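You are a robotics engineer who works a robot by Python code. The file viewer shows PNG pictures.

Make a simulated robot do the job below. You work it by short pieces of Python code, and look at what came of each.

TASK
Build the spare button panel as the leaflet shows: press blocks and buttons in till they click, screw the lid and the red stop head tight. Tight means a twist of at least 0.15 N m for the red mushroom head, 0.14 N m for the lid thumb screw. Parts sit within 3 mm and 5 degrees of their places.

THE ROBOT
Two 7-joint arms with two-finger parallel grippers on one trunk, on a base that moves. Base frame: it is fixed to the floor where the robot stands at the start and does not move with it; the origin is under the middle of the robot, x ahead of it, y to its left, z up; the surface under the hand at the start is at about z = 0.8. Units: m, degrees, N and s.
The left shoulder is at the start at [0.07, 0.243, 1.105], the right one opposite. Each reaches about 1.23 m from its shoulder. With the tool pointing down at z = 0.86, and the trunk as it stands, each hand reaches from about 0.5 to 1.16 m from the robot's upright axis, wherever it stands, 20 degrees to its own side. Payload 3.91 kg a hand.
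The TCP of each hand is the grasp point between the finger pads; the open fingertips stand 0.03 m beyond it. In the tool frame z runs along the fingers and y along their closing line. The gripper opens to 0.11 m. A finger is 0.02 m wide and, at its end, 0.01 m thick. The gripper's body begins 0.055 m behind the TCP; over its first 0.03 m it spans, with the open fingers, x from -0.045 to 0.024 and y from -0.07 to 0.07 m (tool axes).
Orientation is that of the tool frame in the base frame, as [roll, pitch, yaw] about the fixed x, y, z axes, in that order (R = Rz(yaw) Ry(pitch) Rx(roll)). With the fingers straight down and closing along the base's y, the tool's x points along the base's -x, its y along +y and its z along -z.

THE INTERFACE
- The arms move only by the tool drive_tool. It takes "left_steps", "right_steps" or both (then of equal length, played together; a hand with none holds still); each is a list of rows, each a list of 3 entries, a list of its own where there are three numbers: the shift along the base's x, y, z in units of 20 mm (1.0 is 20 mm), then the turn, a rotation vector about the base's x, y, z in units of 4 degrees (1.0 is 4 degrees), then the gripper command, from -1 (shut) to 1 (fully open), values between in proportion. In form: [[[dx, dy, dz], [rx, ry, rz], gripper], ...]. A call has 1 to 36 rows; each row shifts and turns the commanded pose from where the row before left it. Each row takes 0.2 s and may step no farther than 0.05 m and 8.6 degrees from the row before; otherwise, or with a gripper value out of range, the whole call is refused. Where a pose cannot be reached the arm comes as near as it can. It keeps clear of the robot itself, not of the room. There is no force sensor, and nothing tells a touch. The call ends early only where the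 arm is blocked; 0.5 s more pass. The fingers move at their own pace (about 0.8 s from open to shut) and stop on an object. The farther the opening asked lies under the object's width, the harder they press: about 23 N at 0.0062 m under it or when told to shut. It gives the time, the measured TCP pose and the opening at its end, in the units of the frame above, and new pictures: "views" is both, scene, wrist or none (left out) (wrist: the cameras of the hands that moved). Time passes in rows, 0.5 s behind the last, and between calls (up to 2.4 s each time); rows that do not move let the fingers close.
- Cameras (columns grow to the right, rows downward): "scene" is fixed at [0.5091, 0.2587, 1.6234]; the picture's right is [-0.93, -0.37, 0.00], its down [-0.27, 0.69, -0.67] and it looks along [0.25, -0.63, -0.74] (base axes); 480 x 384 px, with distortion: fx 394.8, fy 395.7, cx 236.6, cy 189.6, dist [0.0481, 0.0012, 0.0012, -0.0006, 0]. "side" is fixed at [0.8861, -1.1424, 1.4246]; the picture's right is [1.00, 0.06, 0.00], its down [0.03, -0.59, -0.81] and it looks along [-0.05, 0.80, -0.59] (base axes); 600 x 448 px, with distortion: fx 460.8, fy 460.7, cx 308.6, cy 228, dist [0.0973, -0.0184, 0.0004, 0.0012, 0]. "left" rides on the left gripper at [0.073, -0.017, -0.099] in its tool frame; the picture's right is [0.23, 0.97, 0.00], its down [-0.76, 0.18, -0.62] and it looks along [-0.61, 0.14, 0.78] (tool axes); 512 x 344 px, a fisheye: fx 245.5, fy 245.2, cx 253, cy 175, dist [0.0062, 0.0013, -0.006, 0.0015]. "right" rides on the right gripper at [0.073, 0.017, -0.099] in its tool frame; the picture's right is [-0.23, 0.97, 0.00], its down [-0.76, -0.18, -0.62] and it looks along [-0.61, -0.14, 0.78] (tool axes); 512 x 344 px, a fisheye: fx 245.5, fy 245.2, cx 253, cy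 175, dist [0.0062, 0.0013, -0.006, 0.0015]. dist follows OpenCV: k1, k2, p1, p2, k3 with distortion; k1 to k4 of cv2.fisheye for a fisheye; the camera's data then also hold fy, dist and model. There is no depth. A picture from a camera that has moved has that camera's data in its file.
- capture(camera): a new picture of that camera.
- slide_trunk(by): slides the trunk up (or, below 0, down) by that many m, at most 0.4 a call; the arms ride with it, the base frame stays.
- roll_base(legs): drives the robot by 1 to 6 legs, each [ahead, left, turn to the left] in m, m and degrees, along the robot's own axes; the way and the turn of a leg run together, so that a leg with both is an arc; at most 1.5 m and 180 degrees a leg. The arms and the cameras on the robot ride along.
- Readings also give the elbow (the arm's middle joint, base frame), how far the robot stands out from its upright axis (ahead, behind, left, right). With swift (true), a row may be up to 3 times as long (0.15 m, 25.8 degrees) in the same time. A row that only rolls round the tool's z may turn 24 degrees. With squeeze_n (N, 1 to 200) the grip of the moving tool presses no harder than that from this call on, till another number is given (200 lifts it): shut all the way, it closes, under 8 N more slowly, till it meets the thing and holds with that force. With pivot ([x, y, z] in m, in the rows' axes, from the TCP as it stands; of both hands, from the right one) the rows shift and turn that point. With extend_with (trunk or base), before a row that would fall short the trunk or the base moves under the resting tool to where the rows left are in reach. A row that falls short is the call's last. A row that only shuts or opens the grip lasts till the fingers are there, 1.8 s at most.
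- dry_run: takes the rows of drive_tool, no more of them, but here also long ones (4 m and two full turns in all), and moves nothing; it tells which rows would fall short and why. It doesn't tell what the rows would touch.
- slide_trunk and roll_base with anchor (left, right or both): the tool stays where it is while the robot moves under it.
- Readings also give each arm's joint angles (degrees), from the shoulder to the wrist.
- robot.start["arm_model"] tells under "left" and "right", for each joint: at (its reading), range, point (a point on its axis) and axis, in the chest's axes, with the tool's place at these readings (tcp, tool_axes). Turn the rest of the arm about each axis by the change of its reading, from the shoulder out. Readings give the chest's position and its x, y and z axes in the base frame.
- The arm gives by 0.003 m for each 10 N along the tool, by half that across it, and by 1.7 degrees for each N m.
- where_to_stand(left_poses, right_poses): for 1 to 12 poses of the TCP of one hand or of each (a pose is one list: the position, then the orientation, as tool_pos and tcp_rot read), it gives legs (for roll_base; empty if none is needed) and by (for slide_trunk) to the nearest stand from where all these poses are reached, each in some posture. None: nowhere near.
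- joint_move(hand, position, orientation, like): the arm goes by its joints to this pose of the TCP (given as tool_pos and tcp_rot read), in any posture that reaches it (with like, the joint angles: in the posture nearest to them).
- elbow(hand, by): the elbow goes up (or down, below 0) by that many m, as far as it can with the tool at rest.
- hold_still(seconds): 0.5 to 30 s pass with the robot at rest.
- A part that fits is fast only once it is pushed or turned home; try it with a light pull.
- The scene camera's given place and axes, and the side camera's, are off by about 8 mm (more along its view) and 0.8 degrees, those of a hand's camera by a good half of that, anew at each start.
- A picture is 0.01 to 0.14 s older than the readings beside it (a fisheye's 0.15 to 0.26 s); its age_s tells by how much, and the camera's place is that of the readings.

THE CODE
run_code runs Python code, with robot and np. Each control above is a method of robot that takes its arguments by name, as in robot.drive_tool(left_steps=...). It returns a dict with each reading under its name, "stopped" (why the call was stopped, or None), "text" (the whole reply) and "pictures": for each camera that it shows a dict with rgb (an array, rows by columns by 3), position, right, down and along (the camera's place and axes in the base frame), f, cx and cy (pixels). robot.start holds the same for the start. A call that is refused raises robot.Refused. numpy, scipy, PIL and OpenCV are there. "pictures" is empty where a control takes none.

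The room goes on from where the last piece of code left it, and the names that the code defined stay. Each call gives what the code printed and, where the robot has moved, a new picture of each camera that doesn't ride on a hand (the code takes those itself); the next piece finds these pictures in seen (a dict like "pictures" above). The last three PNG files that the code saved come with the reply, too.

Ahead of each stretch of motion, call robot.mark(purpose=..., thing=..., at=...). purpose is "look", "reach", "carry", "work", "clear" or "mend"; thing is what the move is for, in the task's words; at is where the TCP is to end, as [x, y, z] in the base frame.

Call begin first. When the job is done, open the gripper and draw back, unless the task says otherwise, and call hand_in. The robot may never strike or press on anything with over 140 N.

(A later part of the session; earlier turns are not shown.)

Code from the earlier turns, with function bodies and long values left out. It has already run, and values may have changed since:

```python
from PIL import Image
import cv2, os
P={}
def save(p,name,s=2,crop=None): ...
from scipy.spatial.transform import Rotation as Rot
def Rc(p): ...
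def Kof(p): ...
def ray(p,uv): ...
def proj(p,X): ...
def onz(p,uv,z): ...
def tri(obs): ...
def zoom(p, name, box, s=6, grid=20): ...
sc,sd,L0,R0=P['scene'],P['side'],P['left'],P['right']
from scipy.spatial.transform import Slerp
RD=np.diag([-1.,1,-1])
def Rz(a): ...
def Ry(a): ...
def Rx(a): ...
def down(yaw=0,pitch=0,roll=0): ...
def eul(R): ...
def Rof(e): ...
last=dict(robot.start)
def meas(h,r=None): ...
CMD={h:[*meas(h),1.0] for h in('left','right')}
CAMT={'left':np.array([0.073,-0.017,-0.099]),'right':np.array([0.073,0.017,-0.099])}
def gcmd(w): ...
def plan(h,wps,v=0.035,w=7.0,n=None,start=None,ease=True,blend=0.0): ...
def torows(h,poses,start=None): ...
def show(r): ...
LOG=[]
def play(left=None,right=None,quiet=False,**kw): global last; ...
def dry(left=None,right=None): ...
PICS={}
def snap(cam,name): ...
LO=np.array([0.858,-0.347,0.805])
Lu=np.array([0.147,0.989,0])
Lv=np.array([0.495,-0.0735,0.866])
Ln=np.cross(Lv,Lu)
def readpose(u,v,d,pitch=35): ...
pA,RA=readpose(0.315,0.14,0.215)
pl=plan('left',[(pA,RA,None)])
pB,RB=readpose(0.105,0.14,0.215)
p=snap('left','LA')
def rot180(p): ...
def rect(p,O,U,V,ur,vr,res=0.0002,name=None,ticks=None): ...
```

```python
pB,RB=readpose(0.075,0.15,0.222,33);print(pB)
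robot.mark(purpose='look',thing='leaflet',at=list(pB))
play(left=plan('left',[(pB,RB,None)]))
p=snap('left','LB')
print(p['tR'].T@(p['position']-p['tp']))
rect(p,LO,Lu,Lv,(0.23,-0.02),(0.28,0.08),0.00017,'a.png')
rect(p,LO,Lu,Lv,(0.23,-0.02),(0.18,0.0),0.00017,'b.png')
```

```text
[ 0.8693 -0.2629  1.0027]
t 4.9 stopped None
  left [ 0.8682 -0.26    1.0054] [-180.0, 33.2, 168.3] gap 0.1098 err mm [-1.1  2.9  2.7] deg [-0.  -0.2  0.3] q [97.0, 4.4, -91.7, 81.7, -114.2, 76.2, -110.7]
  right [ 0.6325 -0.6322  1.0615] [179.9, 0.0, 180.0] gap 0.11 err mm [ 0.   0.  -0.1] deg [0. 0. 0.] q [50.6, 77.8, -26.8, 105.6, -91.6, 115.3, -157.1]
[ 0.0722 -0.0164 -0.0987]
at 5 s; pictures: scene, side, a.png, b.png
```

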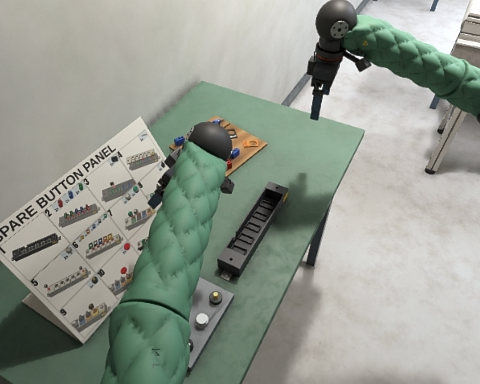

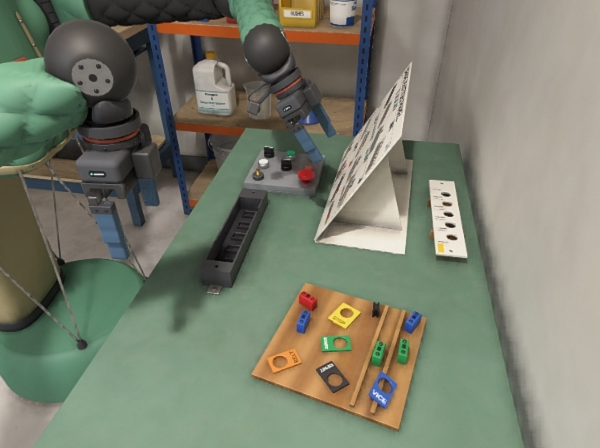

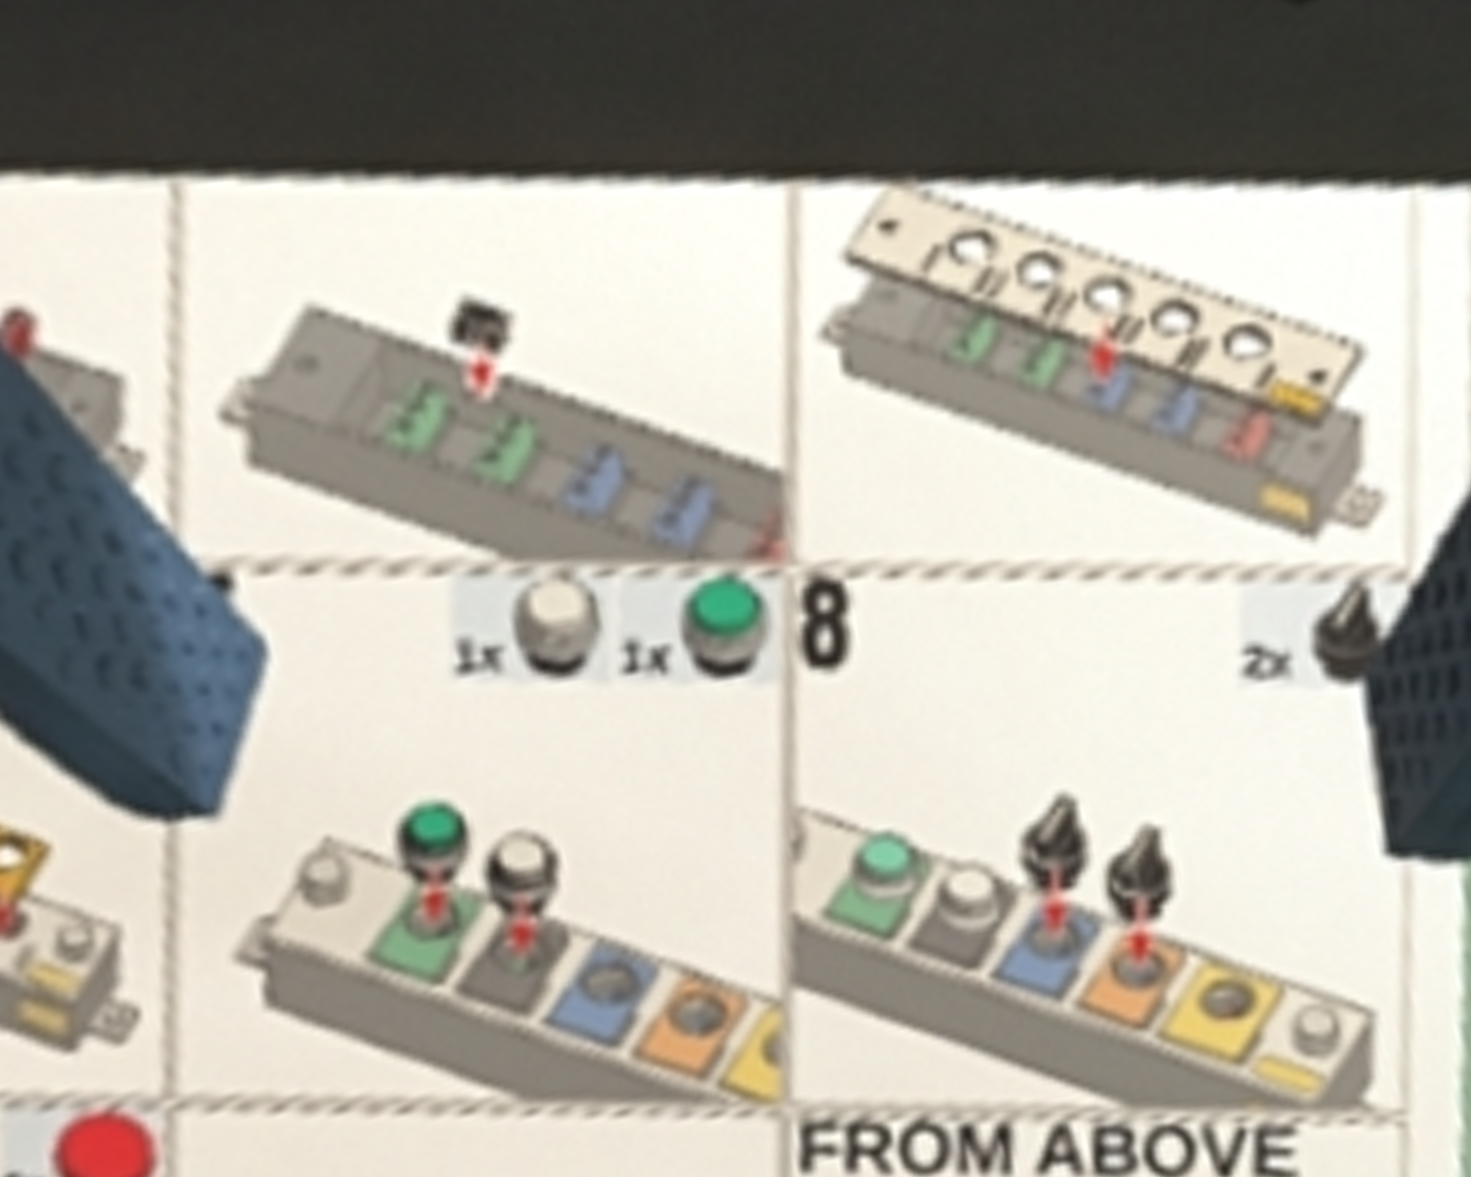

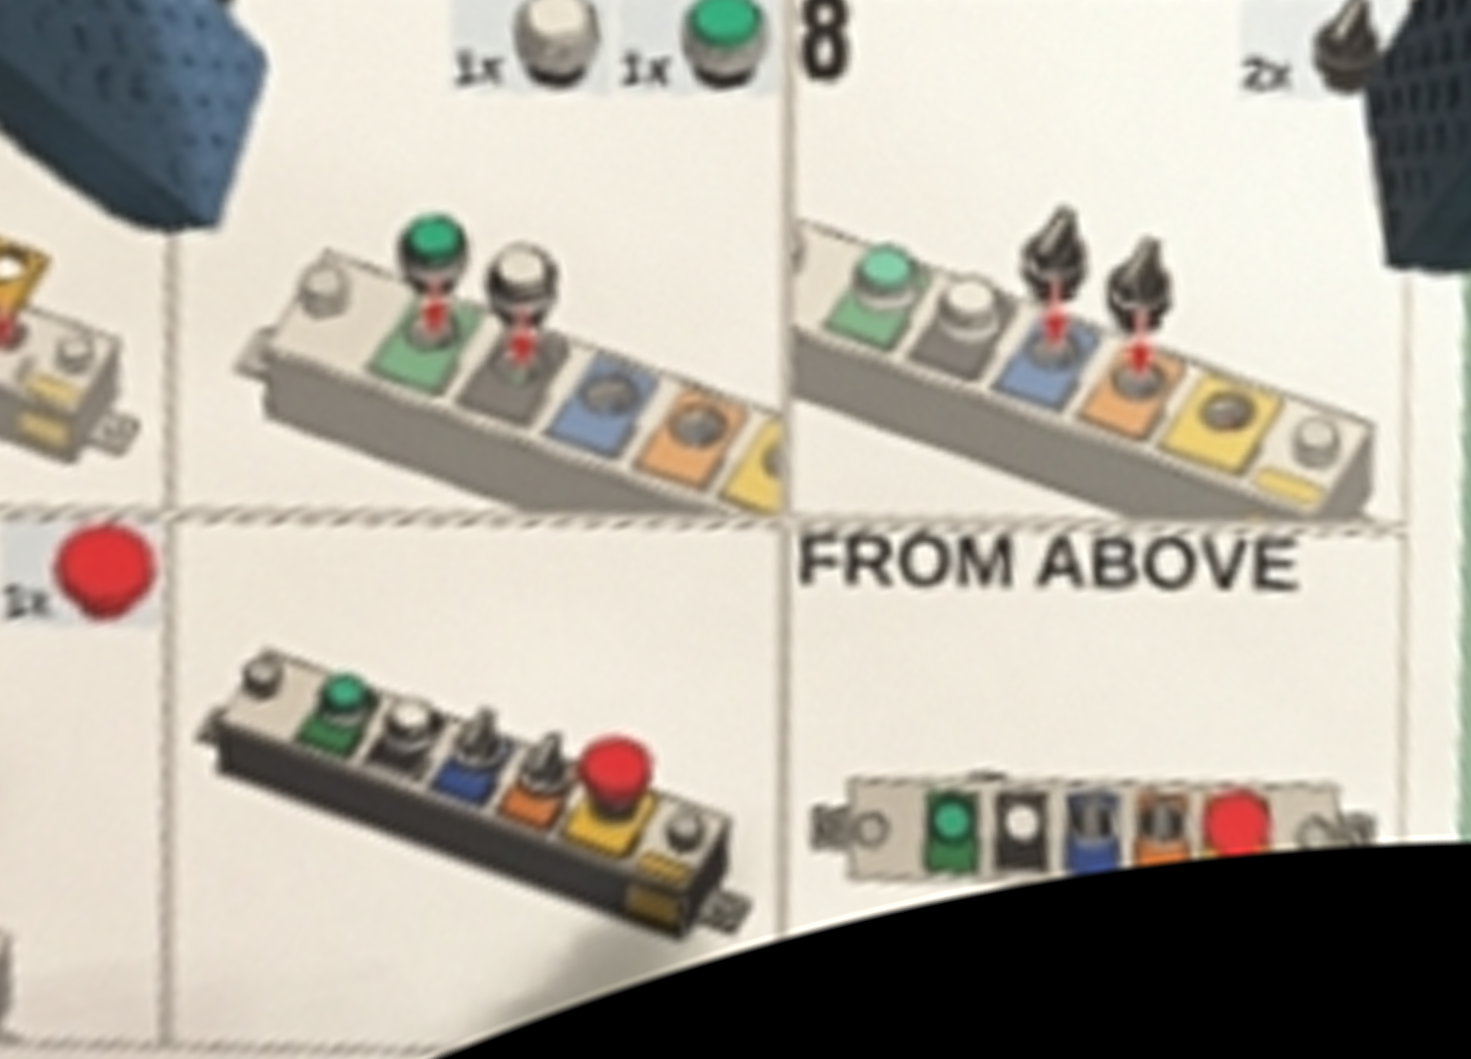

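```python
sc1=snap('scene','sc1'); sd1=snap('side','sd1')
zoom(PICS['sc0'],'a.png',(150,0,400,160),5)
zoom(PICS['sd0'],'b.png',(390,120,600,448),4)
zoom(PICS['R0'],'c.png',(0,100,200,300),5)
AM=robot.start['arm_model']
def chest(r=None):
    r=r or last; return np.array(r['chest position']),np.array(r['chest axes']).T
def fk(h,q,ch=None):
    m=AM[h];R=np.eye(3);t=np.zeros(3);pts=[];ax=[]
    for i in range(7):
        a=R@np.array(m['axis'][i]);a/=np.linalg.norm(a);p=R@np.array(m['point'][i])+t
        pts.append(p);ax.append(a)
        Q=Rot.from_rotvec(a*np.radians(q[i]-m['at'][i])).as_matrix()
        R=Q@R;t=Q@(t-p)+p
    tcp=R@np.array(m['tcp'])+t;TR=R@np.array(m['tool_axes']).T
    cp,cR=ch or chest()
    return cp+cR@tcp,cR@TR,np.array(pts)@cR.T+cp
for r in [robot.start]+LOG:
    for h in('left','right'):
        p,R,pts=fk(h,r[h+'_joint angles'],chest(r)); print(h,(p-r[h+'_tool_pos'])*1e3,eul(R),pts[3]-r[h+'_elbow'])
```

```text
left [-8.295   3.7153  8.529 ] [-179.8848    0.4583 -179.8526] [-0.002   0.0005 -0.0022]
right [-9.3504  3.021   9.8896] [-179.7975    0.4787  179.9623] [ 0.0012 -0.0002  0.0022]
left [-8.3135  2.8761  8.6464] [-179.8872   35.625   168.096 ] [-0.0003 -0.0034  0.0011]
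right [-9.0403  3.1818  9.21  ] [-179.84      0.3807 -179.9616] [-0.0005 -0.0018 -0.0014]
left [-10.7143   3.6523  10.3866] [-179.825   33.802  168.212] [ 0.0011 -0.0018  0.0011]
right [-10.8439   4.6256   9.9462] [-179.9017    0.3371 -179.9178] [-0.0009 -0.0006 -0.0008]
at 5 s; pictures: a.png, b.png, c.png
```

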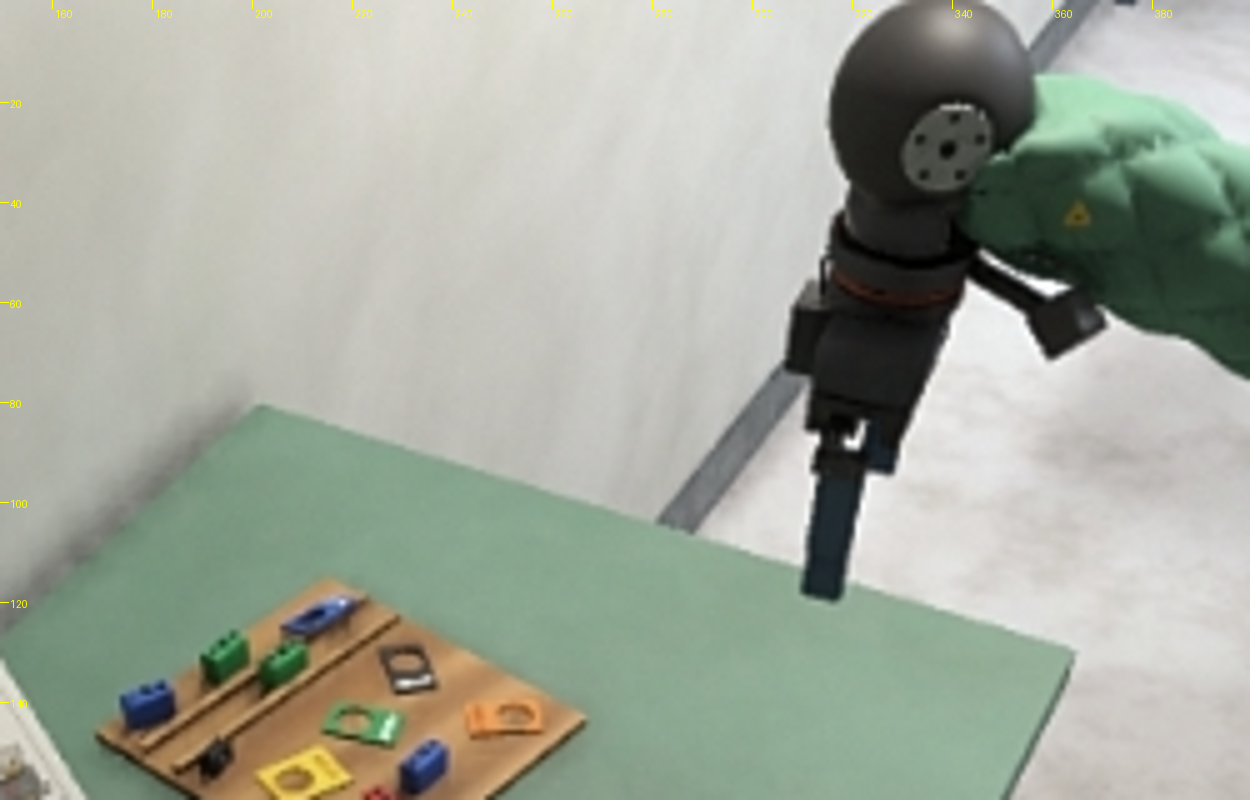

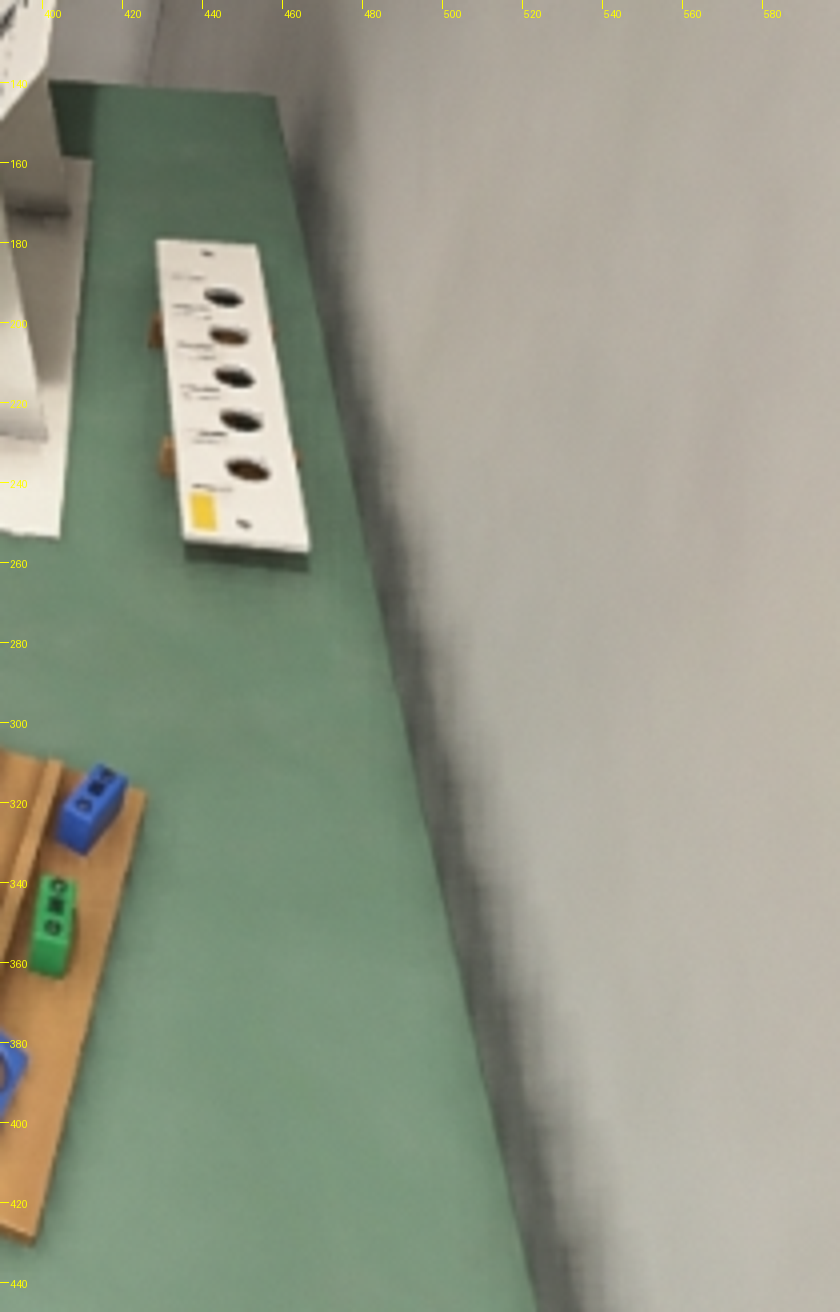

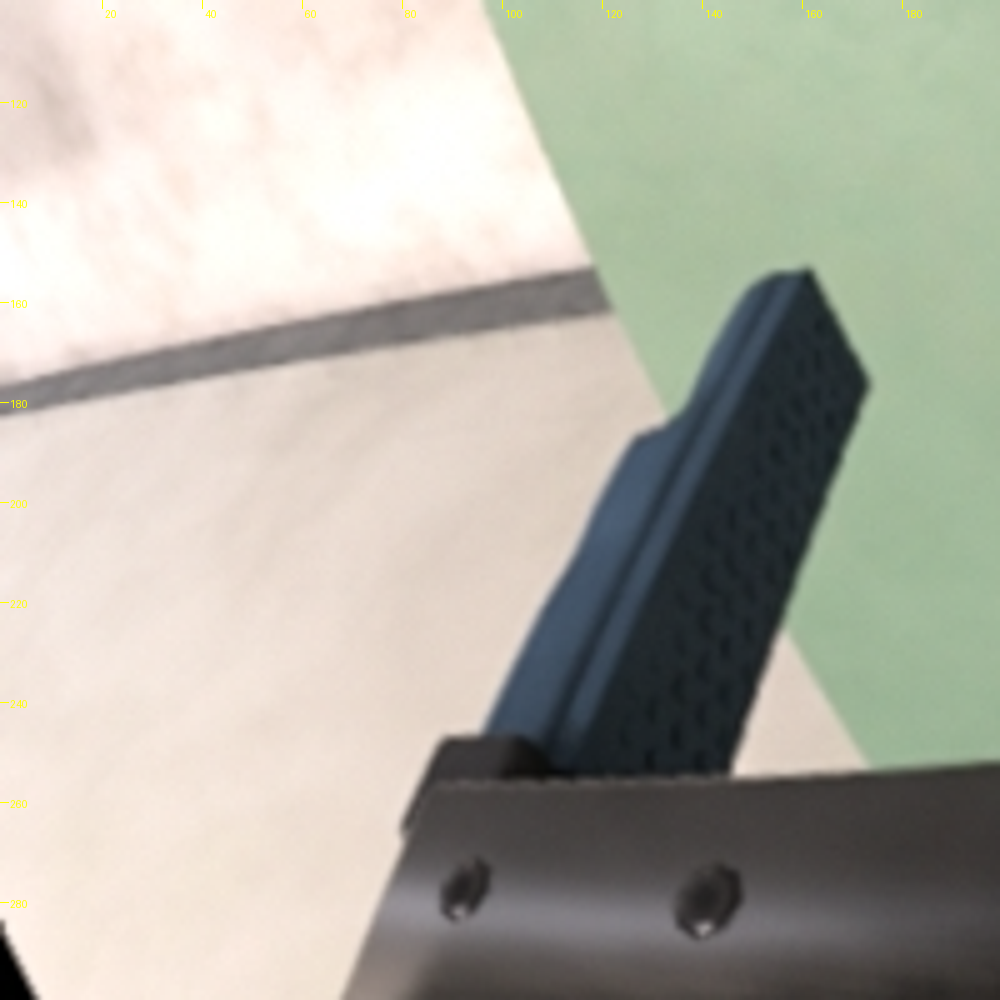

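```python
print(onz(sc,[(288,105.5),(306,81),(358,15),(369,0)],0))
print(onz(R0,[(118,153),(60,164),(1,176)],0))
print(onz(sd,[(458,143),(480,255),(524,447)],0.8))
print(onz(sc,[(202,80.5),(151,126)],0.8), onz(R0,[(173,253),(79,43.5)],0.8))
print('lid',onz(sd,[(428.7,179.5),(453.5,180.3),(466.6,255.5),(435.4,253.8)],0.815))
print('foot',onz(sd,[(314,241),(404.3,253),(412.5,159.5)],0.8))
```

```text
[[ 1.0228 -1.9742  0.    ]
 [ 0.9876 -2.3129  0.    ]
 [ 0.8326 -3.53    0.    ]
 [ 0.7941 -3.8864  0.    ]]
[[ 1.0939 -1.6063  0.    ]
 [ 1.0338 -2.1802  0.    ]
 [ 0.9108 -3.2101  0.    ]]
[[ 1.2619  0.164   0.8   ]
 [ 1.2017 -0.3679  0.8   ]
 [ 1.1584 -0.7784  0.8   ]]
[[ 1.1152 -0.9041  0.8   ]
 [ 1.1559 -0.5966  0.8   ]] [[ 1.0569 -0.9598  0.8   ]
 [ 0.5063 -0.8946  0.8   ]]
lid [[ 1.1372 -0.0839  0.815 ]
 [ 1.1993 -0.0851  0.815 ]
 [ 1.167  -0.3898  0.815 ]
 [ 1.1052 -0.3881  0.815 ]]
foot [[ 0.8527 -0.3405  0.8   ]
 [ 1.046  -0.3709  0.8   ]
 [ 1.1147  0.0531  0.8   ]]
at 5 s; pictures: none, as the robot has not moved
```

```python
from scipy.optimize import least_squares
def ik(h,p,R,ch,q0,elz=None,wq=0.0005):
    rg=np.array(AM[h]['range'])
    def f(q):
        pp,RR,pts=fk(h,q,ch)
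        e=[(pp+np.array([0.009,-0.003,-0.009])-p)*10,Rot.from_matrix(RR@R.T).as_rotvec()*3,np.radians(q-q0)*wq*20]
        if elz is not None: e.append([(pts[3][2]-elz)*0.3])
        return np.concatenate(e)
    s=least_squares(f,np.clip(q0,rg[:,0]+3.01,rg[:,1]-3.01),bounds=(rg[:,0]+3,rg[:,1]-3))
    pp,RR,pts=fk(h,s.x,ch)
    return s.x,np.linalg.norm(pp+np.array([0.009,-0.003,-0.009])-p),np.degrees(Rot.from_matrix(RR@R.T).magnitude()),pts
def stand(x,y,th=0,dz=0):
    cp,cR=chest(robot.start); return Rz(th)@cp+np.array([x,y,dz]),Rz(th)@cR
uu,vv=np.meshgrid(np.linspace(-0.005,0.425,44),np.linspace(0,0.297,30))
LEAF=LO+uu.reshape(-1,1)*Lu+vv.reshape(-1,1)*Lv
def segd(a,b,X):
    t=np.clip((X-a)@(b-a)/((b-a)@(b-a)),0,1); return np.linalg.norm(X-a-t[:,None]*(b-a),axis=1).min()
qr=np.array(last['right_joint angles']);ql=np.array(last['left_joint angles'])
for st in [(0.12,-0.25,0,0.0),(0.12,-0.25,0,0.2),(0.15,-0.3,0,0.2),(0.15,-0.35,0,0.15),(0.2,-0.35,0,0.2),(0.2,-0.35,0,0.35)]:
    print(st)
    for lean in(0,20,35):
        R=down(-96,-lean);p=np.array([1.149,-0.265,0.812])-R[:,2]*0.027
        for elz in (None,2.0):
            q,e,a,pts=ik('right',p,R,stand(*st),np.array([70,50,-60,70,-80,80,-90.]),elz)
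            print('  lean',lean,np.round(q),round(e,4),round(a,1),'elbow',pts[3],'wr',pts[5],'clr',round(min(segd(pts[4],pts[5],LEAF),segd(pts[3],pts[4],LEAF)),3),round(segd(pts[5],p,LEAF),3))
```

```text
(0.12, -0.25, 0, 0.0)
  lean 0 [  82.    9.  -80.   48. -102.   91.  -46.] 0.0 0.0 elbow [ 0.7259 -0.5431  1.0341] wr [ 1.14   -0.2619  1.0379] clr 0.008 0.12
  lean 0 [ 105.   -0. -144.   49.  -38.   65.  -55.] 0.0009 0.1 elbow [ 0.7204 -0.4695  1.2184] wr [ 1.1389 -0.2621  1.0384] clr 0.038 0.119
  lean 20 [ 77.  16. -72.  55. -93.  81. -48.] 0.0 0.0 elbow [ 0.7107 -0.6044  0.9992] wr [ 1.1323 -0.3357  1.0249] clr 0.06 0.127
  lean 20 [ 107.    6. -144.   55.  -21.   53.  -67.] 0.0008 0.1 elbow [ 0.7171 -0.5287  1.2297] wr [ 1.1314 -0.3357  1.0253] clr 0.038 0.126
  lean 35 [ 73.  19. -67.  57. -86.  73. -53.] 0.0 0.0 elbow [ 0.6949 -0.6364  0.9666] wr [ 1.127  -0.3857  0.9988] clr 0.1 0.139
  lean 35 [ 106.   10. -144.   58.   -3.   48.  -82.] 0.0007 0.1 elbow [ 0.7153 -0.5658  1.2211] wr [ 1.1262 -0.3856  0.9993] clr 0.066 0.138
(0.12, -0.25, 0, 0.2)
  lean 0 [  72.    4.  -82.   36. -106.   79.  -52.] 0.0 0.0 elbow [ 0.7077 -0.492   1.1418] wr [ 1.14   -0.2619  1.0379] clr 0.005 0.12
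  lean 0 [  89.   -3. -144.   36.  -43.   60.  -57.] 0.0012 0.1 elbow [ 0.7288 -0.4416  1.263 ] wr [ 1.1387 -0.2622  1.0386] clr 0.048 0.119
  lean 20 [ 68.  11. -74.  43. -96.  70. -57.] 0.0 0.0 elbow [ 0.6928 -0.5592  1.1114] wr [ 1.1323 -0.3357  1.0249] clr 0.037 0.127
  lean 20 [  90.    3. -144.   43.  -22.   48.  -72.] 0.0009 0.1 elbow [ 0.7322 -0.5006  1.2788] wr [ 1.1313 -0.3358  1.0255] clr 0.047 0.126
  lean 35 [ 64.  14. -68.  44. -87.  65. -65.] 0.0 0.0 elbow [ 0.6765 -0.5868  1.0833] wr [ 1.127  -0.3857  0.9988] clr 0.08 0.139
  lean 35 [  89.    7. -144.   45.   -1.   45.  -90.] 0.0009 0.1 elbow [ 0.7301 -0.5328  1.2681] wr [ 1.1261 -0.3857  0.9994] clr 0.061 0.137
(0.15, -0.3, 0, 0.2)
  lean 0 [  71.    4.  -82.   42. -107.   80.  -45.] 0.0 0.0 elbow [ 0.7352 -0.5403  1.1341] wr [ 1.14   -0.2619  1.0379] clr 0.006 0.12
  lean 0 [  91.   -5. -144.   42.  -44.   58.  -51.] 0.001 0.1 elbow [ 0.7583 -0.4763  1.2832] wr [ 1.139  -0.2622  1.0385] clr 0.057 0.119
  lean 20 [ 67.  11. -75.  49. -99.  70. -50.] 0.0 0.0 elbow [ 0.719  -0.6076  1.1013] wr [ 1.1323 -0.3357  1.0249] clr 0.052 0.127
  lean 20 [  92.    2. -144.   50.  -24.   44.  -67.] 0.0008 0.1 elbow [ 0.7628 -0.536   1.2985] wr [ 1.1315 -0.3358  1.0254] clr 0.058 0.126
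  lean 35 [ 63.  14. -69.  51. -90.  63. -58.] 0.0 0.0 elbow [ 0.7009 -0.638   1.0718] wr [ 1.127  -0.3857  0.9988] clr 0.093 0.139
  lean 35 [  91.    5. -144.   52.   -2.   39.  -87.] 0.0008 0.1 elbow [ 0.7619 -0.5706  1.2885] wr [ 1.1263 -0.3857  0.9994] clr 0.074 0.138
(0.15, -0.35, 0, 0.15)
  lean 0 [  74.    0.  -82.   41. -106.   83.  -43.] 0.0 0.0 elbow [ 0.7421 -0.5568  1.111 ] wr [ 1.14   -0.2619  1.0379] clr 0.004 0.12
  lean 0 [  94.   -8. -144.   41.  -42.   61.  -50.] 0.001 0.1 elbow [ 0.7538 -0.4945  1.2585] wr [ 1.1389 -0.2623  1.0385] clr 0.052 0.119
  lean 20 [ 70.   8. -75.  50. -99.  72. -47.] 0.0 0.0 elbow [ 0.7308 -0.6305  1.0753] wr [ 1.1323 -0.3357  1.0249] clr 0.061 0.127
  lean 20 [  96.   -2. -144.   50.  -23.   45.  -64.] 0.0008 0.1 elbow [ 0.761  -0.5565  1.2799] wr [ 1.1314 -0.3359  1.0254] clr 0.056 0.126
  lean 35 [ 65.  11. -70.  53. -91.  64. -53.] 0.0 0.0 elbow [ 0.7145 -0.6657  1.0433] wr [ 1.127  -0.3857  0.9988] clr 0.101 0.139
  lean 35 [  95.    2. -144.   53.   -2.   39.  -82.] 0.0008 0.1 elbow [ 0.7626 -0.5937  1.2733] wr [ 1.1263 -0.3857  0.9993] clr 0.077 0.138
(0.2, -0.35, 0, 0.2)
  lean 0 [  70.    5.  -82.   52. -110.   82.  -37.] 0.0 0.0 elbow [ 0.7803 -0.6002  1.1201] wr [ 1.14   -0.2619  1.0379] clr 0.024 0.12
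  lean 0 [  94.   -6. -144.   52.  -46.   53.  -43.] 0.0008 0.1 elbow [ 0.807  -0.5146  1.3151] wr [ 1.1393 -0.2622  1.0385] clr 0.072 0.12
  lean 20 [  65.   11.  -75.   59. -103.   70.  -41.] 0.0 0.0 elbow [ 0.7605 -0.6657  1.0844] wr [ 1.1323 -0.3357  1.0249] clr 0.07 0.127
  lean 20 [  96.    0. -144.   59.  -27.   37.  -60.] 0.0007 0.0 elbow [ 0.8121 -0.5748  1.3276] wr [ 1.1317 -0.3358  1.0254] clr 0.074 0.126
  lean 35 [ 61.  15. -70.  61. -94.  61. -49.] 0.0 0.0 elbow [ 0.7398 -0.698   1.0543] wr [ 1.127  -0.3857  0.9988] clr 0.107 0.139
  lean 35 [  94.    4. -144.   61.   -3.   31.  -84.] 0.0006 0.1 elbow [ 0.8124 -0.612   1.3167] wr [ 1.1265 -0.3857  0.9993] clr 0.089 0.138
(0.2, -0.35, 0, 0.35)
  lean 0 [  63.   -3.  -85.   32. -110.   71.  -46.] 0.0 0.0 elbow [ 0.7512 -0.5237  1.2138] wr [ 1.14   -0.2619  1.0379] clr 0.032 0.12
  lean 0 [  78.  -10. -144.   33.  -49.   53.  -49.] 0.0012 0.1 elbow [ 0.7817 -0.4782  1.3152] wr [ 1.1389 -0.2624  1.0387] clr 0.067 0.119
  lean 20 [  59.    5.  -77.   42. -102.   61.  -52.] 0.0 0.0 elbow [ 0.7387 -0.6025  1.1816] wr [ 1.1323 -0.3357  1.0249] clr 0.049 0.127
  lean 20 [  81.   -3. -144.   43.  -27.   38.  -66.] 0.0009 0.1 elbow [ 0.7972 -0.5407  1.3367] wr [ 1.1315 -0.3359  1.0255] clr 0.07 0.126
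  lean 35 [ 55.   8. -71.  44. -92.  54. -64.] 0.0 0.0 elbow [ 0.7203 -0.6324  1.1546] wr [ 1.127  -0.3857  0.9988] clr 0.088 0.139
  lean 35 [  79.    0. -144.   44.   -1.   34.  -91.] 0.0008 0.1 elbow [ 0.797  -0.5736  1.3263] wr [ 1.1263 -0.3857  0.9995] clr 0.081 0.138
at 5 s; pictures: none, as the robot has not moved
```

```python
for st in [(0.12,-0.26,0,0.0),(0.12,-0.26,0,0.1)]:
    print(st)
    for h,p,yaw in [('right',(0.69,-0.42,0.84),-6),('right',(0.705,-0.26,0.84),-6),('right',(0.705,-0.26,0.95),-6),('right',(0.69,-0.42,0.84),-186),('right',(1.03,-0.56,0.84),-110),('right',(0.85,-0.52,0.84),-40),('right',(0.85,-0.52,0.84),70),
        ('left',(0.68,-0.47,0.88),-6),('left',(0.71,-0.2,0.88),-6),('left',(0.82,-0.12,0.88),-6),('left',(0.71,0.02,0.88),-6),('left',(0.71,0.02,0.98),-6)]:
        q,e,a,pts=ik(h,np.array(p),down(yaw),stand(*st),qr if h=='right' else np.array([95,29,-87,90,-85,95,-118.]))
        print('  ',h,p,yaw,np.round(q),round(e,4),round(a,1),'elbow',pts[3])
def pose(p,R): return list(map(float,p))+list(map(float,eul(R)))
R=down(-96,-35)
print(robot.where_to_stand(right_poses=[pose((1.146,-0.29,0.835),R),pose((0.69,-0.42,0.84),down(-6)),pose((0.705,-0.26,0.84),down(-6)),pose((1.03,-0.56,0.84),down(-110))],left_poses=[pose((0.68,-0.47,0.88),down(-6)),pose((0.71,0.02,0.88),down(-6))])['text'])
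```

```text
(0.12, -0.26, 0, 0.0)
   right (0.69, -0.42, 0.84) -6 [  51.   44.  -54.  131. -108.  112. -100.] 0.0 0.0 elbow [ 0.5215 -0.8574  0.8623]
   right (0.705, -0.26, 0.84) -6 [  59.   27.  -65.  123. -109.  112.  -88.] 0.0 0.0 elbow [ 0.6246 -0.7202  0.8632]
   right (0.705, -0.26, 0.95) -6 [ 72.  27. -65. 123. -95. 112. -83.] 0.0 0.0 elbow [ 0.6667 -0.7217  0.9652]
   right (0.69, -0.42, 0.84) -186 [ 155.  -20. -144.  141. -140.    9. -169.] 0.2382 15.5 elbow [ 0.4312 -0.2977  1.5453]
   right (1.03, -0.56, 0.84) -110 [  57.   32.  -41.   82. -124.  112.  -39.] 0.0 0.0 elbow [ 0.6004 -0.7703  0.8713]
   right (0.85, -0.52, 0.84) -40 [  50.   44.  -45.  111. -112.  112.  -89.] 0.0 0.0 elbow [ 0.5206 -0.86    0.8649]
   right (0.85, -0.52, 0.84) 70 [ 124.   38. -144.  118.  -92.   51. -169.] 0.0372 14.0 elbow [ 0.5725 -0.8191  1.3248]
   left (0.68, -0.47, 0.88) -6 [ 88.   9. -91. 110. -92.  89. -85.] 0.0 0.0 elbow [0.7305 0.03   1.0867]
   left (0.71, -0.2, 0.88) -6 [  88.   40.  -91.  126.  -93.   89. -100.] 0.0 0.0 elbow [0.6305 0.2986 1.0886]
   left (0.82, -0.12, 0.88) -6 [  88.   45.  -91.  114.  -92.   89. -117.] 0.0 0.0 elbow [0.6003 0.3369 1.0929]
   left (0.71, 0.02, 0.88) -6 [  88.   65.  -92.  129.  -92.   88. -122.] 0.0 0.0 elbow [0.4519 0.4569 1.0969]
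   left (0.71, 0.02, 0.98) -6 [  95.   65.  -86.  129.  -83.   95. -122.] 0.0 0.0 elbow [0.4536 0.4554 1.1294]
(0.12, -0.26, 0, 0.1)
   right (0.69, -0.42, 0.84) -6 [  36.   41.  -48.  128. -122.  112. -108.] 0.0 0.0 elbow [ 0.4607 -0.834   0.8711]
   right (0.705, -0.26, 0.84) -6 [  46.   26.  -62.  120. -123.  112.  -96.] 0.0 0.0 elbow [ 0.5641 -0.7096  0.8706]
   right (0.705, -0.26, 0.95) -6 [  60.   27.  -65.  123. -108.  112.  -88.] 0.0 0.0 elbow [ 0.6294 -0.7207  0.9725]
   right (0.69, -0.42, 0.84) -186 [ 140.  -20. -144.  141. -134.   26. -169.] 0.241 20.8 elbow [ 0.533  -0.2977  1.5719]
   right (1.03, -0.56, 0.84) -110 [  48.   28.  -34.   79. -134.  109.  -45.] 0.0 0.0 elbow [ 0.5745 -0.7372  0.9021]
   right (0.85, -0.52, 0.84) -40 [  40.   41.  -41.  108. -122.  109.  -94.] 0.0 0.0 elbow [ 0.4847 -0.8389  0.8973]
   right (0.85, -0.52, 0.84) 70 [ 114.   37. -144.  114.  -98.   48. -169.] 0.0291 11.3 elbow [ 0.6075 -0.8128  1.361 ]
   left (0.68, -0.47, 0.88) -6 [  81.    9.  -95.  108. -101.   87.  -86.] 0.0 0.0 elbow [0.7234 0.0295 1.1155]
   left (0.71, -0.2, 0.88) -6 [  81.   39.  -95.  124. -102.   85. -100.] 0.0 0.0 elbow [0.6272 0.2953 1.1324]
   left (0.82, -0.12, 0.88) -6 [  83.   44.  -95.  113.  -99.   83. -117.] 0.0 0.0 elbow [0.6008 0.332  1.1485]
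   left (0.71, 0.02, 0.88) -6 [  82.   64.  -97.  128. -101.   81. -121.] 0.0 0.0 elbow [0.4574 0.4521 1.1637]
   left (0.71, 0.02, 0.98) -6 [  88.   65.  -92.  129.  -92.   88. -122.] 0.0 0.0 elbow [0.4519 0.4569 1.1969]
legs: [[0.225, 0.0, 0.0]]
by: 0.0
at 5 s; pictures: scene, side
```

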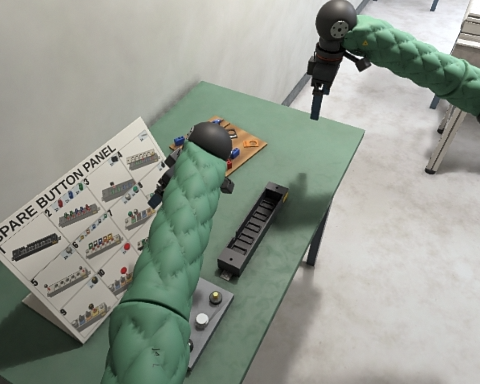

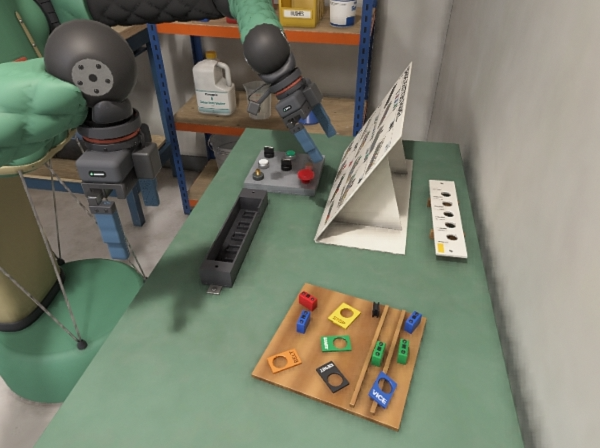

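```python
pw=np.array([0.745,0.02,1.01])
robot.mark(purpose='reach',thing='lid thumb screws (wait above the holder)',at=list(pw))
play(left=plan('left',[(pw,down(-6),None)]))
p=snap('left','L1'); print(p['tR'].T@(p['position']-p['tp']))
save(p,'a.png',3)
robot.mark(purpose='reach',thing='contact blocks and lid (stand within reach)',at=[0.77,-0.87,1.06])
r=robot.roll_base(legs=[[0.14,-0.24,0]],anchor='left'); last=r; print(r['text'])
```

```text
t 7.4 stopped None
  left [0.7444 0.0208 1.0124] [-179.7, 0.2, 173.8] gap 0.1098 err mm [-0.6  0.8  2.4] deg [-0.3 -0.2 -0.2] q [95.6, 30.9, -85.8, 103.1, -84.1, 95.1, -113.6]
  right [ 0.6325 -0.6323  1.0616] [179.8, 0.0, 180.0] gap 0.11 err mm [ 0.  -0.1  0. ] deg [ 0.1 -0.  -0. ] q [50.4, 78.0, -26.8, 105.3, -91.6, 115.0, -157.4]
[ 0.0712 -0.0185 -0.0994]
time_s: 13.4
left_tool_pos: [0.7425, 0.0181, 1.0116]
left_tcp_rot: [-179.7, 0.1, 173.5]
left_finger_gap: 0.1098
left_joint angles: [96.6, 61.3, -84.7, 126.5, -81.1, 96.4, -120.4]
left_elbow: [0.502, 0.4582, 1.1403]
right_tool_pos: [0.7655, -0.8733, 1.0631]
right_tcp_rot: [179.8, -0.1, 179.7]
right_finger_gap: 0.11
right_joint angles: [50.9, 78.0, -27.4, 105.0, -91.6, 114.9, -157.7]
right_elbow: [0.3247, -1.0077, 1.0495]
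trunk travel left (down, up): [-0.549, 0.391]
robot x, y, heading: [0.1395, -0.2362, -0.3]
stands out: [0.696, 0.27, 0.778, 0.855]
chest position: [0.1456, -0.2398, 1.1037]
chest axes: [[0.9999, -0.0071, -0.0074], [0.0071, 1.0, 0.0019], [0.0074, -0.0019, 1.0]]
at 13 s; pictures: scene, side, a.png
```

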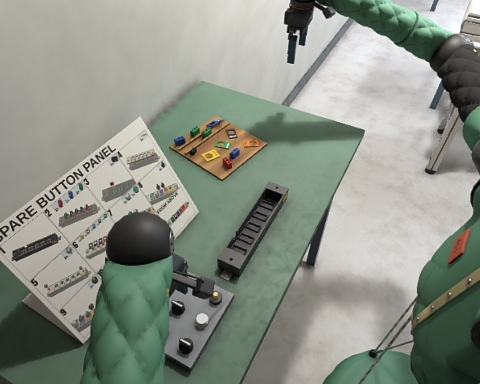

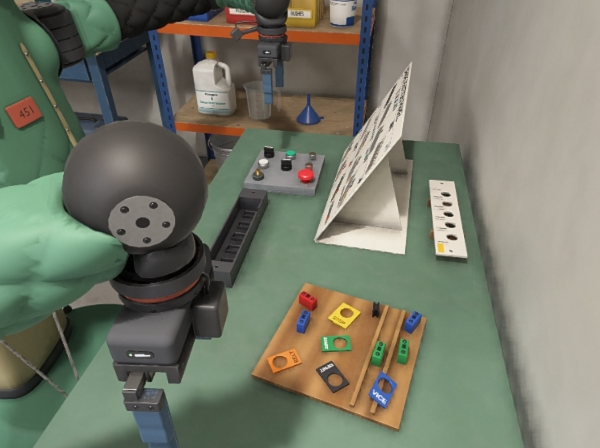

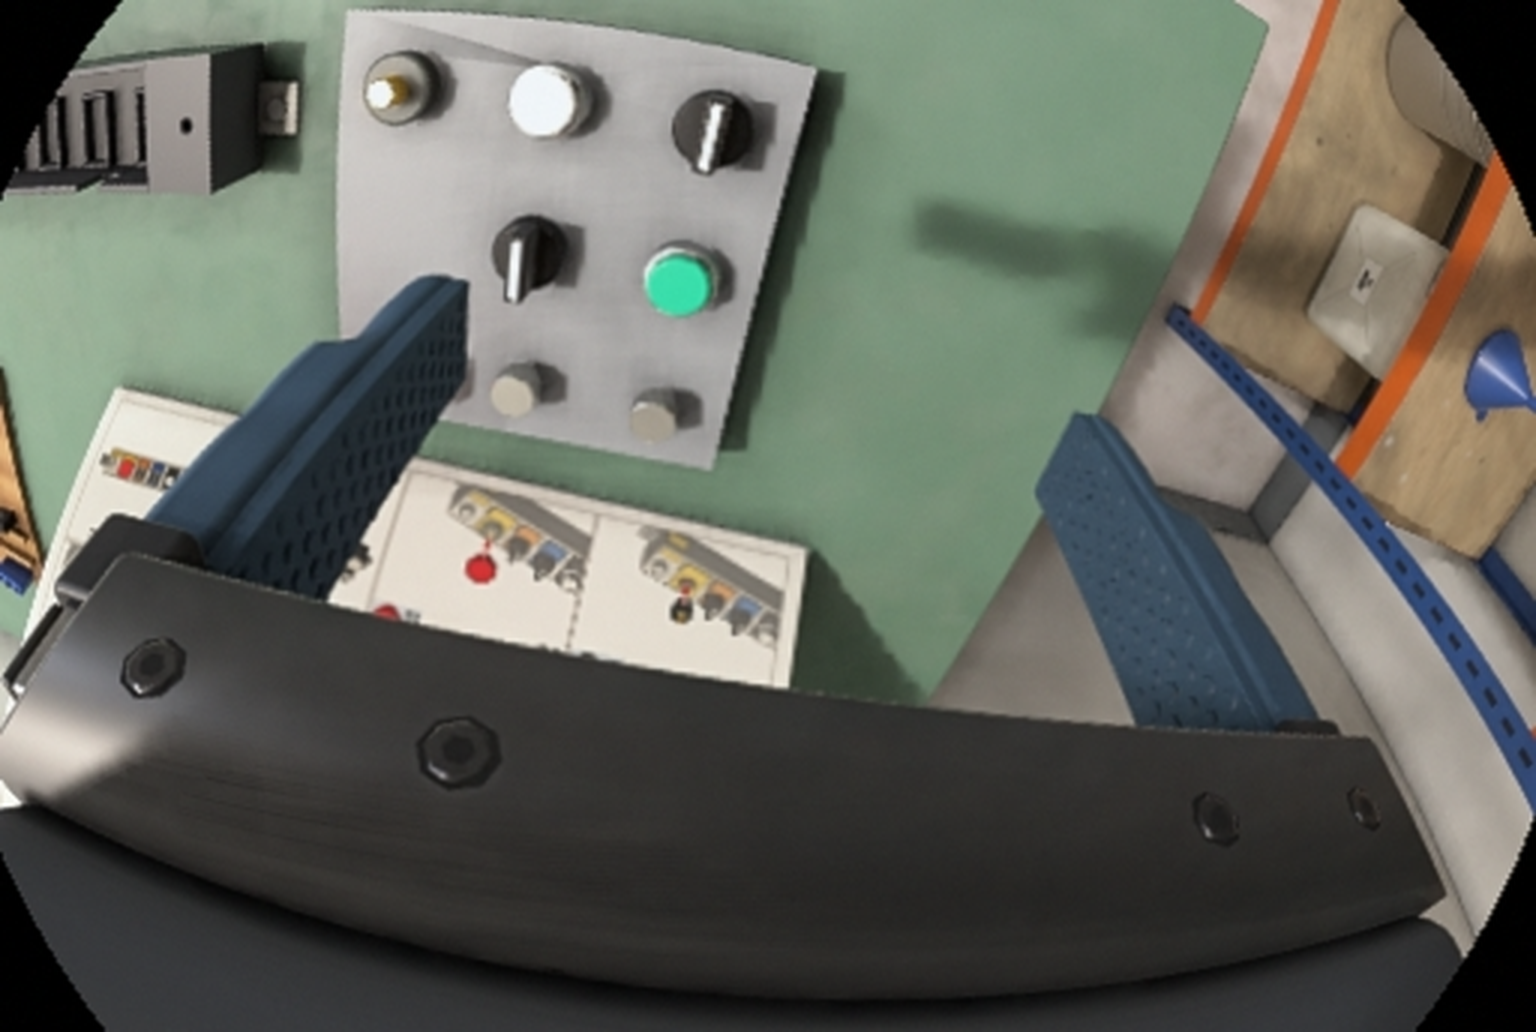

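```python
for h in('left','right'): CMD[h]=[*meas(h),1.0]
for i in range(2):
  for h,nm in(('left','L2'),('right','R1')):
    p=snap(h,nm); print(h,p['position'],p['along'],p['tR'].T@(p['position']-p['tp']),Rot.from_matrix(p['tR'].T@Rc(p)).as_euler('xyz',degrees=True))
r=robot.capture(camera='right'); print(r['text'],r['taken'])
for k,p in PICS.items():
    if 'tR' in p: print(k,p['tR'].T@(p['position']-p['tp']),Rot.from_matrix(p['tR'].T@Rc(p)).as_euler('xyz',degrees=True))
save(PICS['R1'],'a.png',3)
print(os.listdir('.'))
```

```text
left [0.6711 0.0097 1.1116] [ 0.62    0.0666 -0.7818] [ 0.0698 -0.017  -0.1   ] [-38.5444   0.0869  77.0853]
right [ 0.6922 -0.8573  1.1608] [ 0.6034 -0.1444 -0.7842] [ 0.0736  0.016  -0.0975] [-38.4908  -0.1164 103.2261]
left [0.6711 0.0097 1.1116] [ 0.62    0.0666 -0.7818] [ 0.0698 -0.017  -0.1   ] [-38.5444   0.0869  77.0853]
right [ 0.6922 -0.8573  1.1608] [ 0.6034 -0.1444 -0.7842] [ 0.0736  0.016  -0.0975] [-38.4908  -0.1164 103.2261]
taken 
L0 [ 0.072  -0.0168 -0.1007] [-38.4685  -0.0913  76.8284]
R0 [ 0.0739  0.017  -0.0998] [-38.5058  -0.0811 103.1914]
LA [ 0.0734 -0.0181 -0.0991] [-38.3798   0.0572  76.7275]
LB [ 0.0722 -0.0164 -0.0987] [-38.6115  -0.1216  76.9948]
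L1 [ 0.0712 -0.0185 -0.0994] [-38.3976  -0.1201  76.9683]
L2 [ 0.0698 -0.017  -0.1   ] [-38.5444   0.0869  77.0853]
R1 [ 0.0736  0.016  -0.0975] [-38.4908  -0.1164 103.2261]
['now.json', '.link', 'r.png', '.new', 'a.png', '.mark', 'c.png', 'sc.png', '.shown', 'l.png', 'printed.txt', 'pics', 'b.png']
at 13 s; pictures: a.png
```

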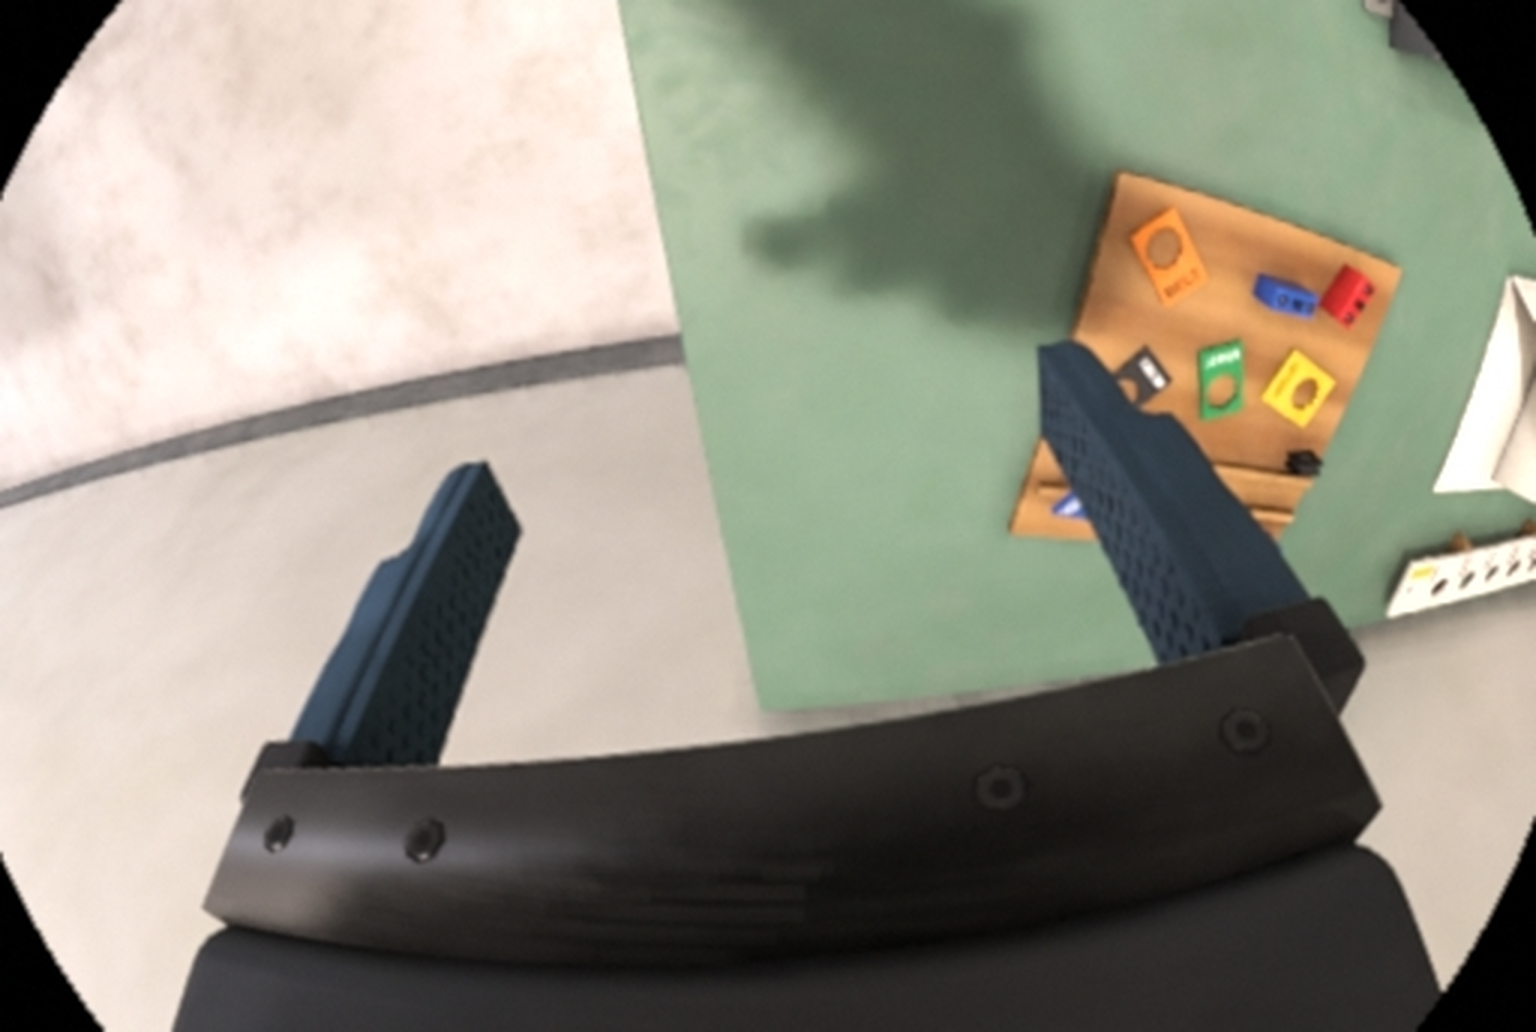

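```python
B0={'red':[(302.8,292.3),(312,298.3)],'blue1':[(305,312.3),(301,321)],'green1':[(380.3,343.3),(377,353.2)],'green2':[(404.2,341),(402.7,351.3)],'blue2':[(415.8,312.5),(410.5,320.7)]}
for k,v in B0.items():
    X=onz(sd,v,0.828); d=X[0]-X[1]; print(k,X.mean(0),np.degrees(np.arctan2(d[1],d[0])),np.linalg.norm(d))
print('grommet',onz(sd,[(375.5,304),(375,315)],0.815))
zoom(PICS['R1'],'a.png',(330,45,480,190),8,10)
zoom(PICS['R0'],'b.png',(225,145,365,250),9,10)
zoom(PICS['R0'],'c.png',(325,50,500,120),8,10)
```

```text
red [ 0.8496 -0.5378  0.828 ] 140.81007784230704 0.022744647990499342
blue1 [ 0.8452 -0.5899  0.828 ] 74.67691131969391 0.021111091056460706
green1 [ 0.9707 -0.6498  0.828 ] 71.64466359044364 0.02112770006762996
green2 [ 1.0106 -0.6429  0.828 ] 77.15049221343493 0.02143859010870078
blue2 [ 1.0344 -0.578   0.828 ] 59.617292032384064 0.022719086438641553
grommet [[ 0.9738 -0.5395  0.815 ]
 [ 0.9712 -0.5664  0.815 ]]
at 13 s; pictures: a.png, b.png, c.png
```

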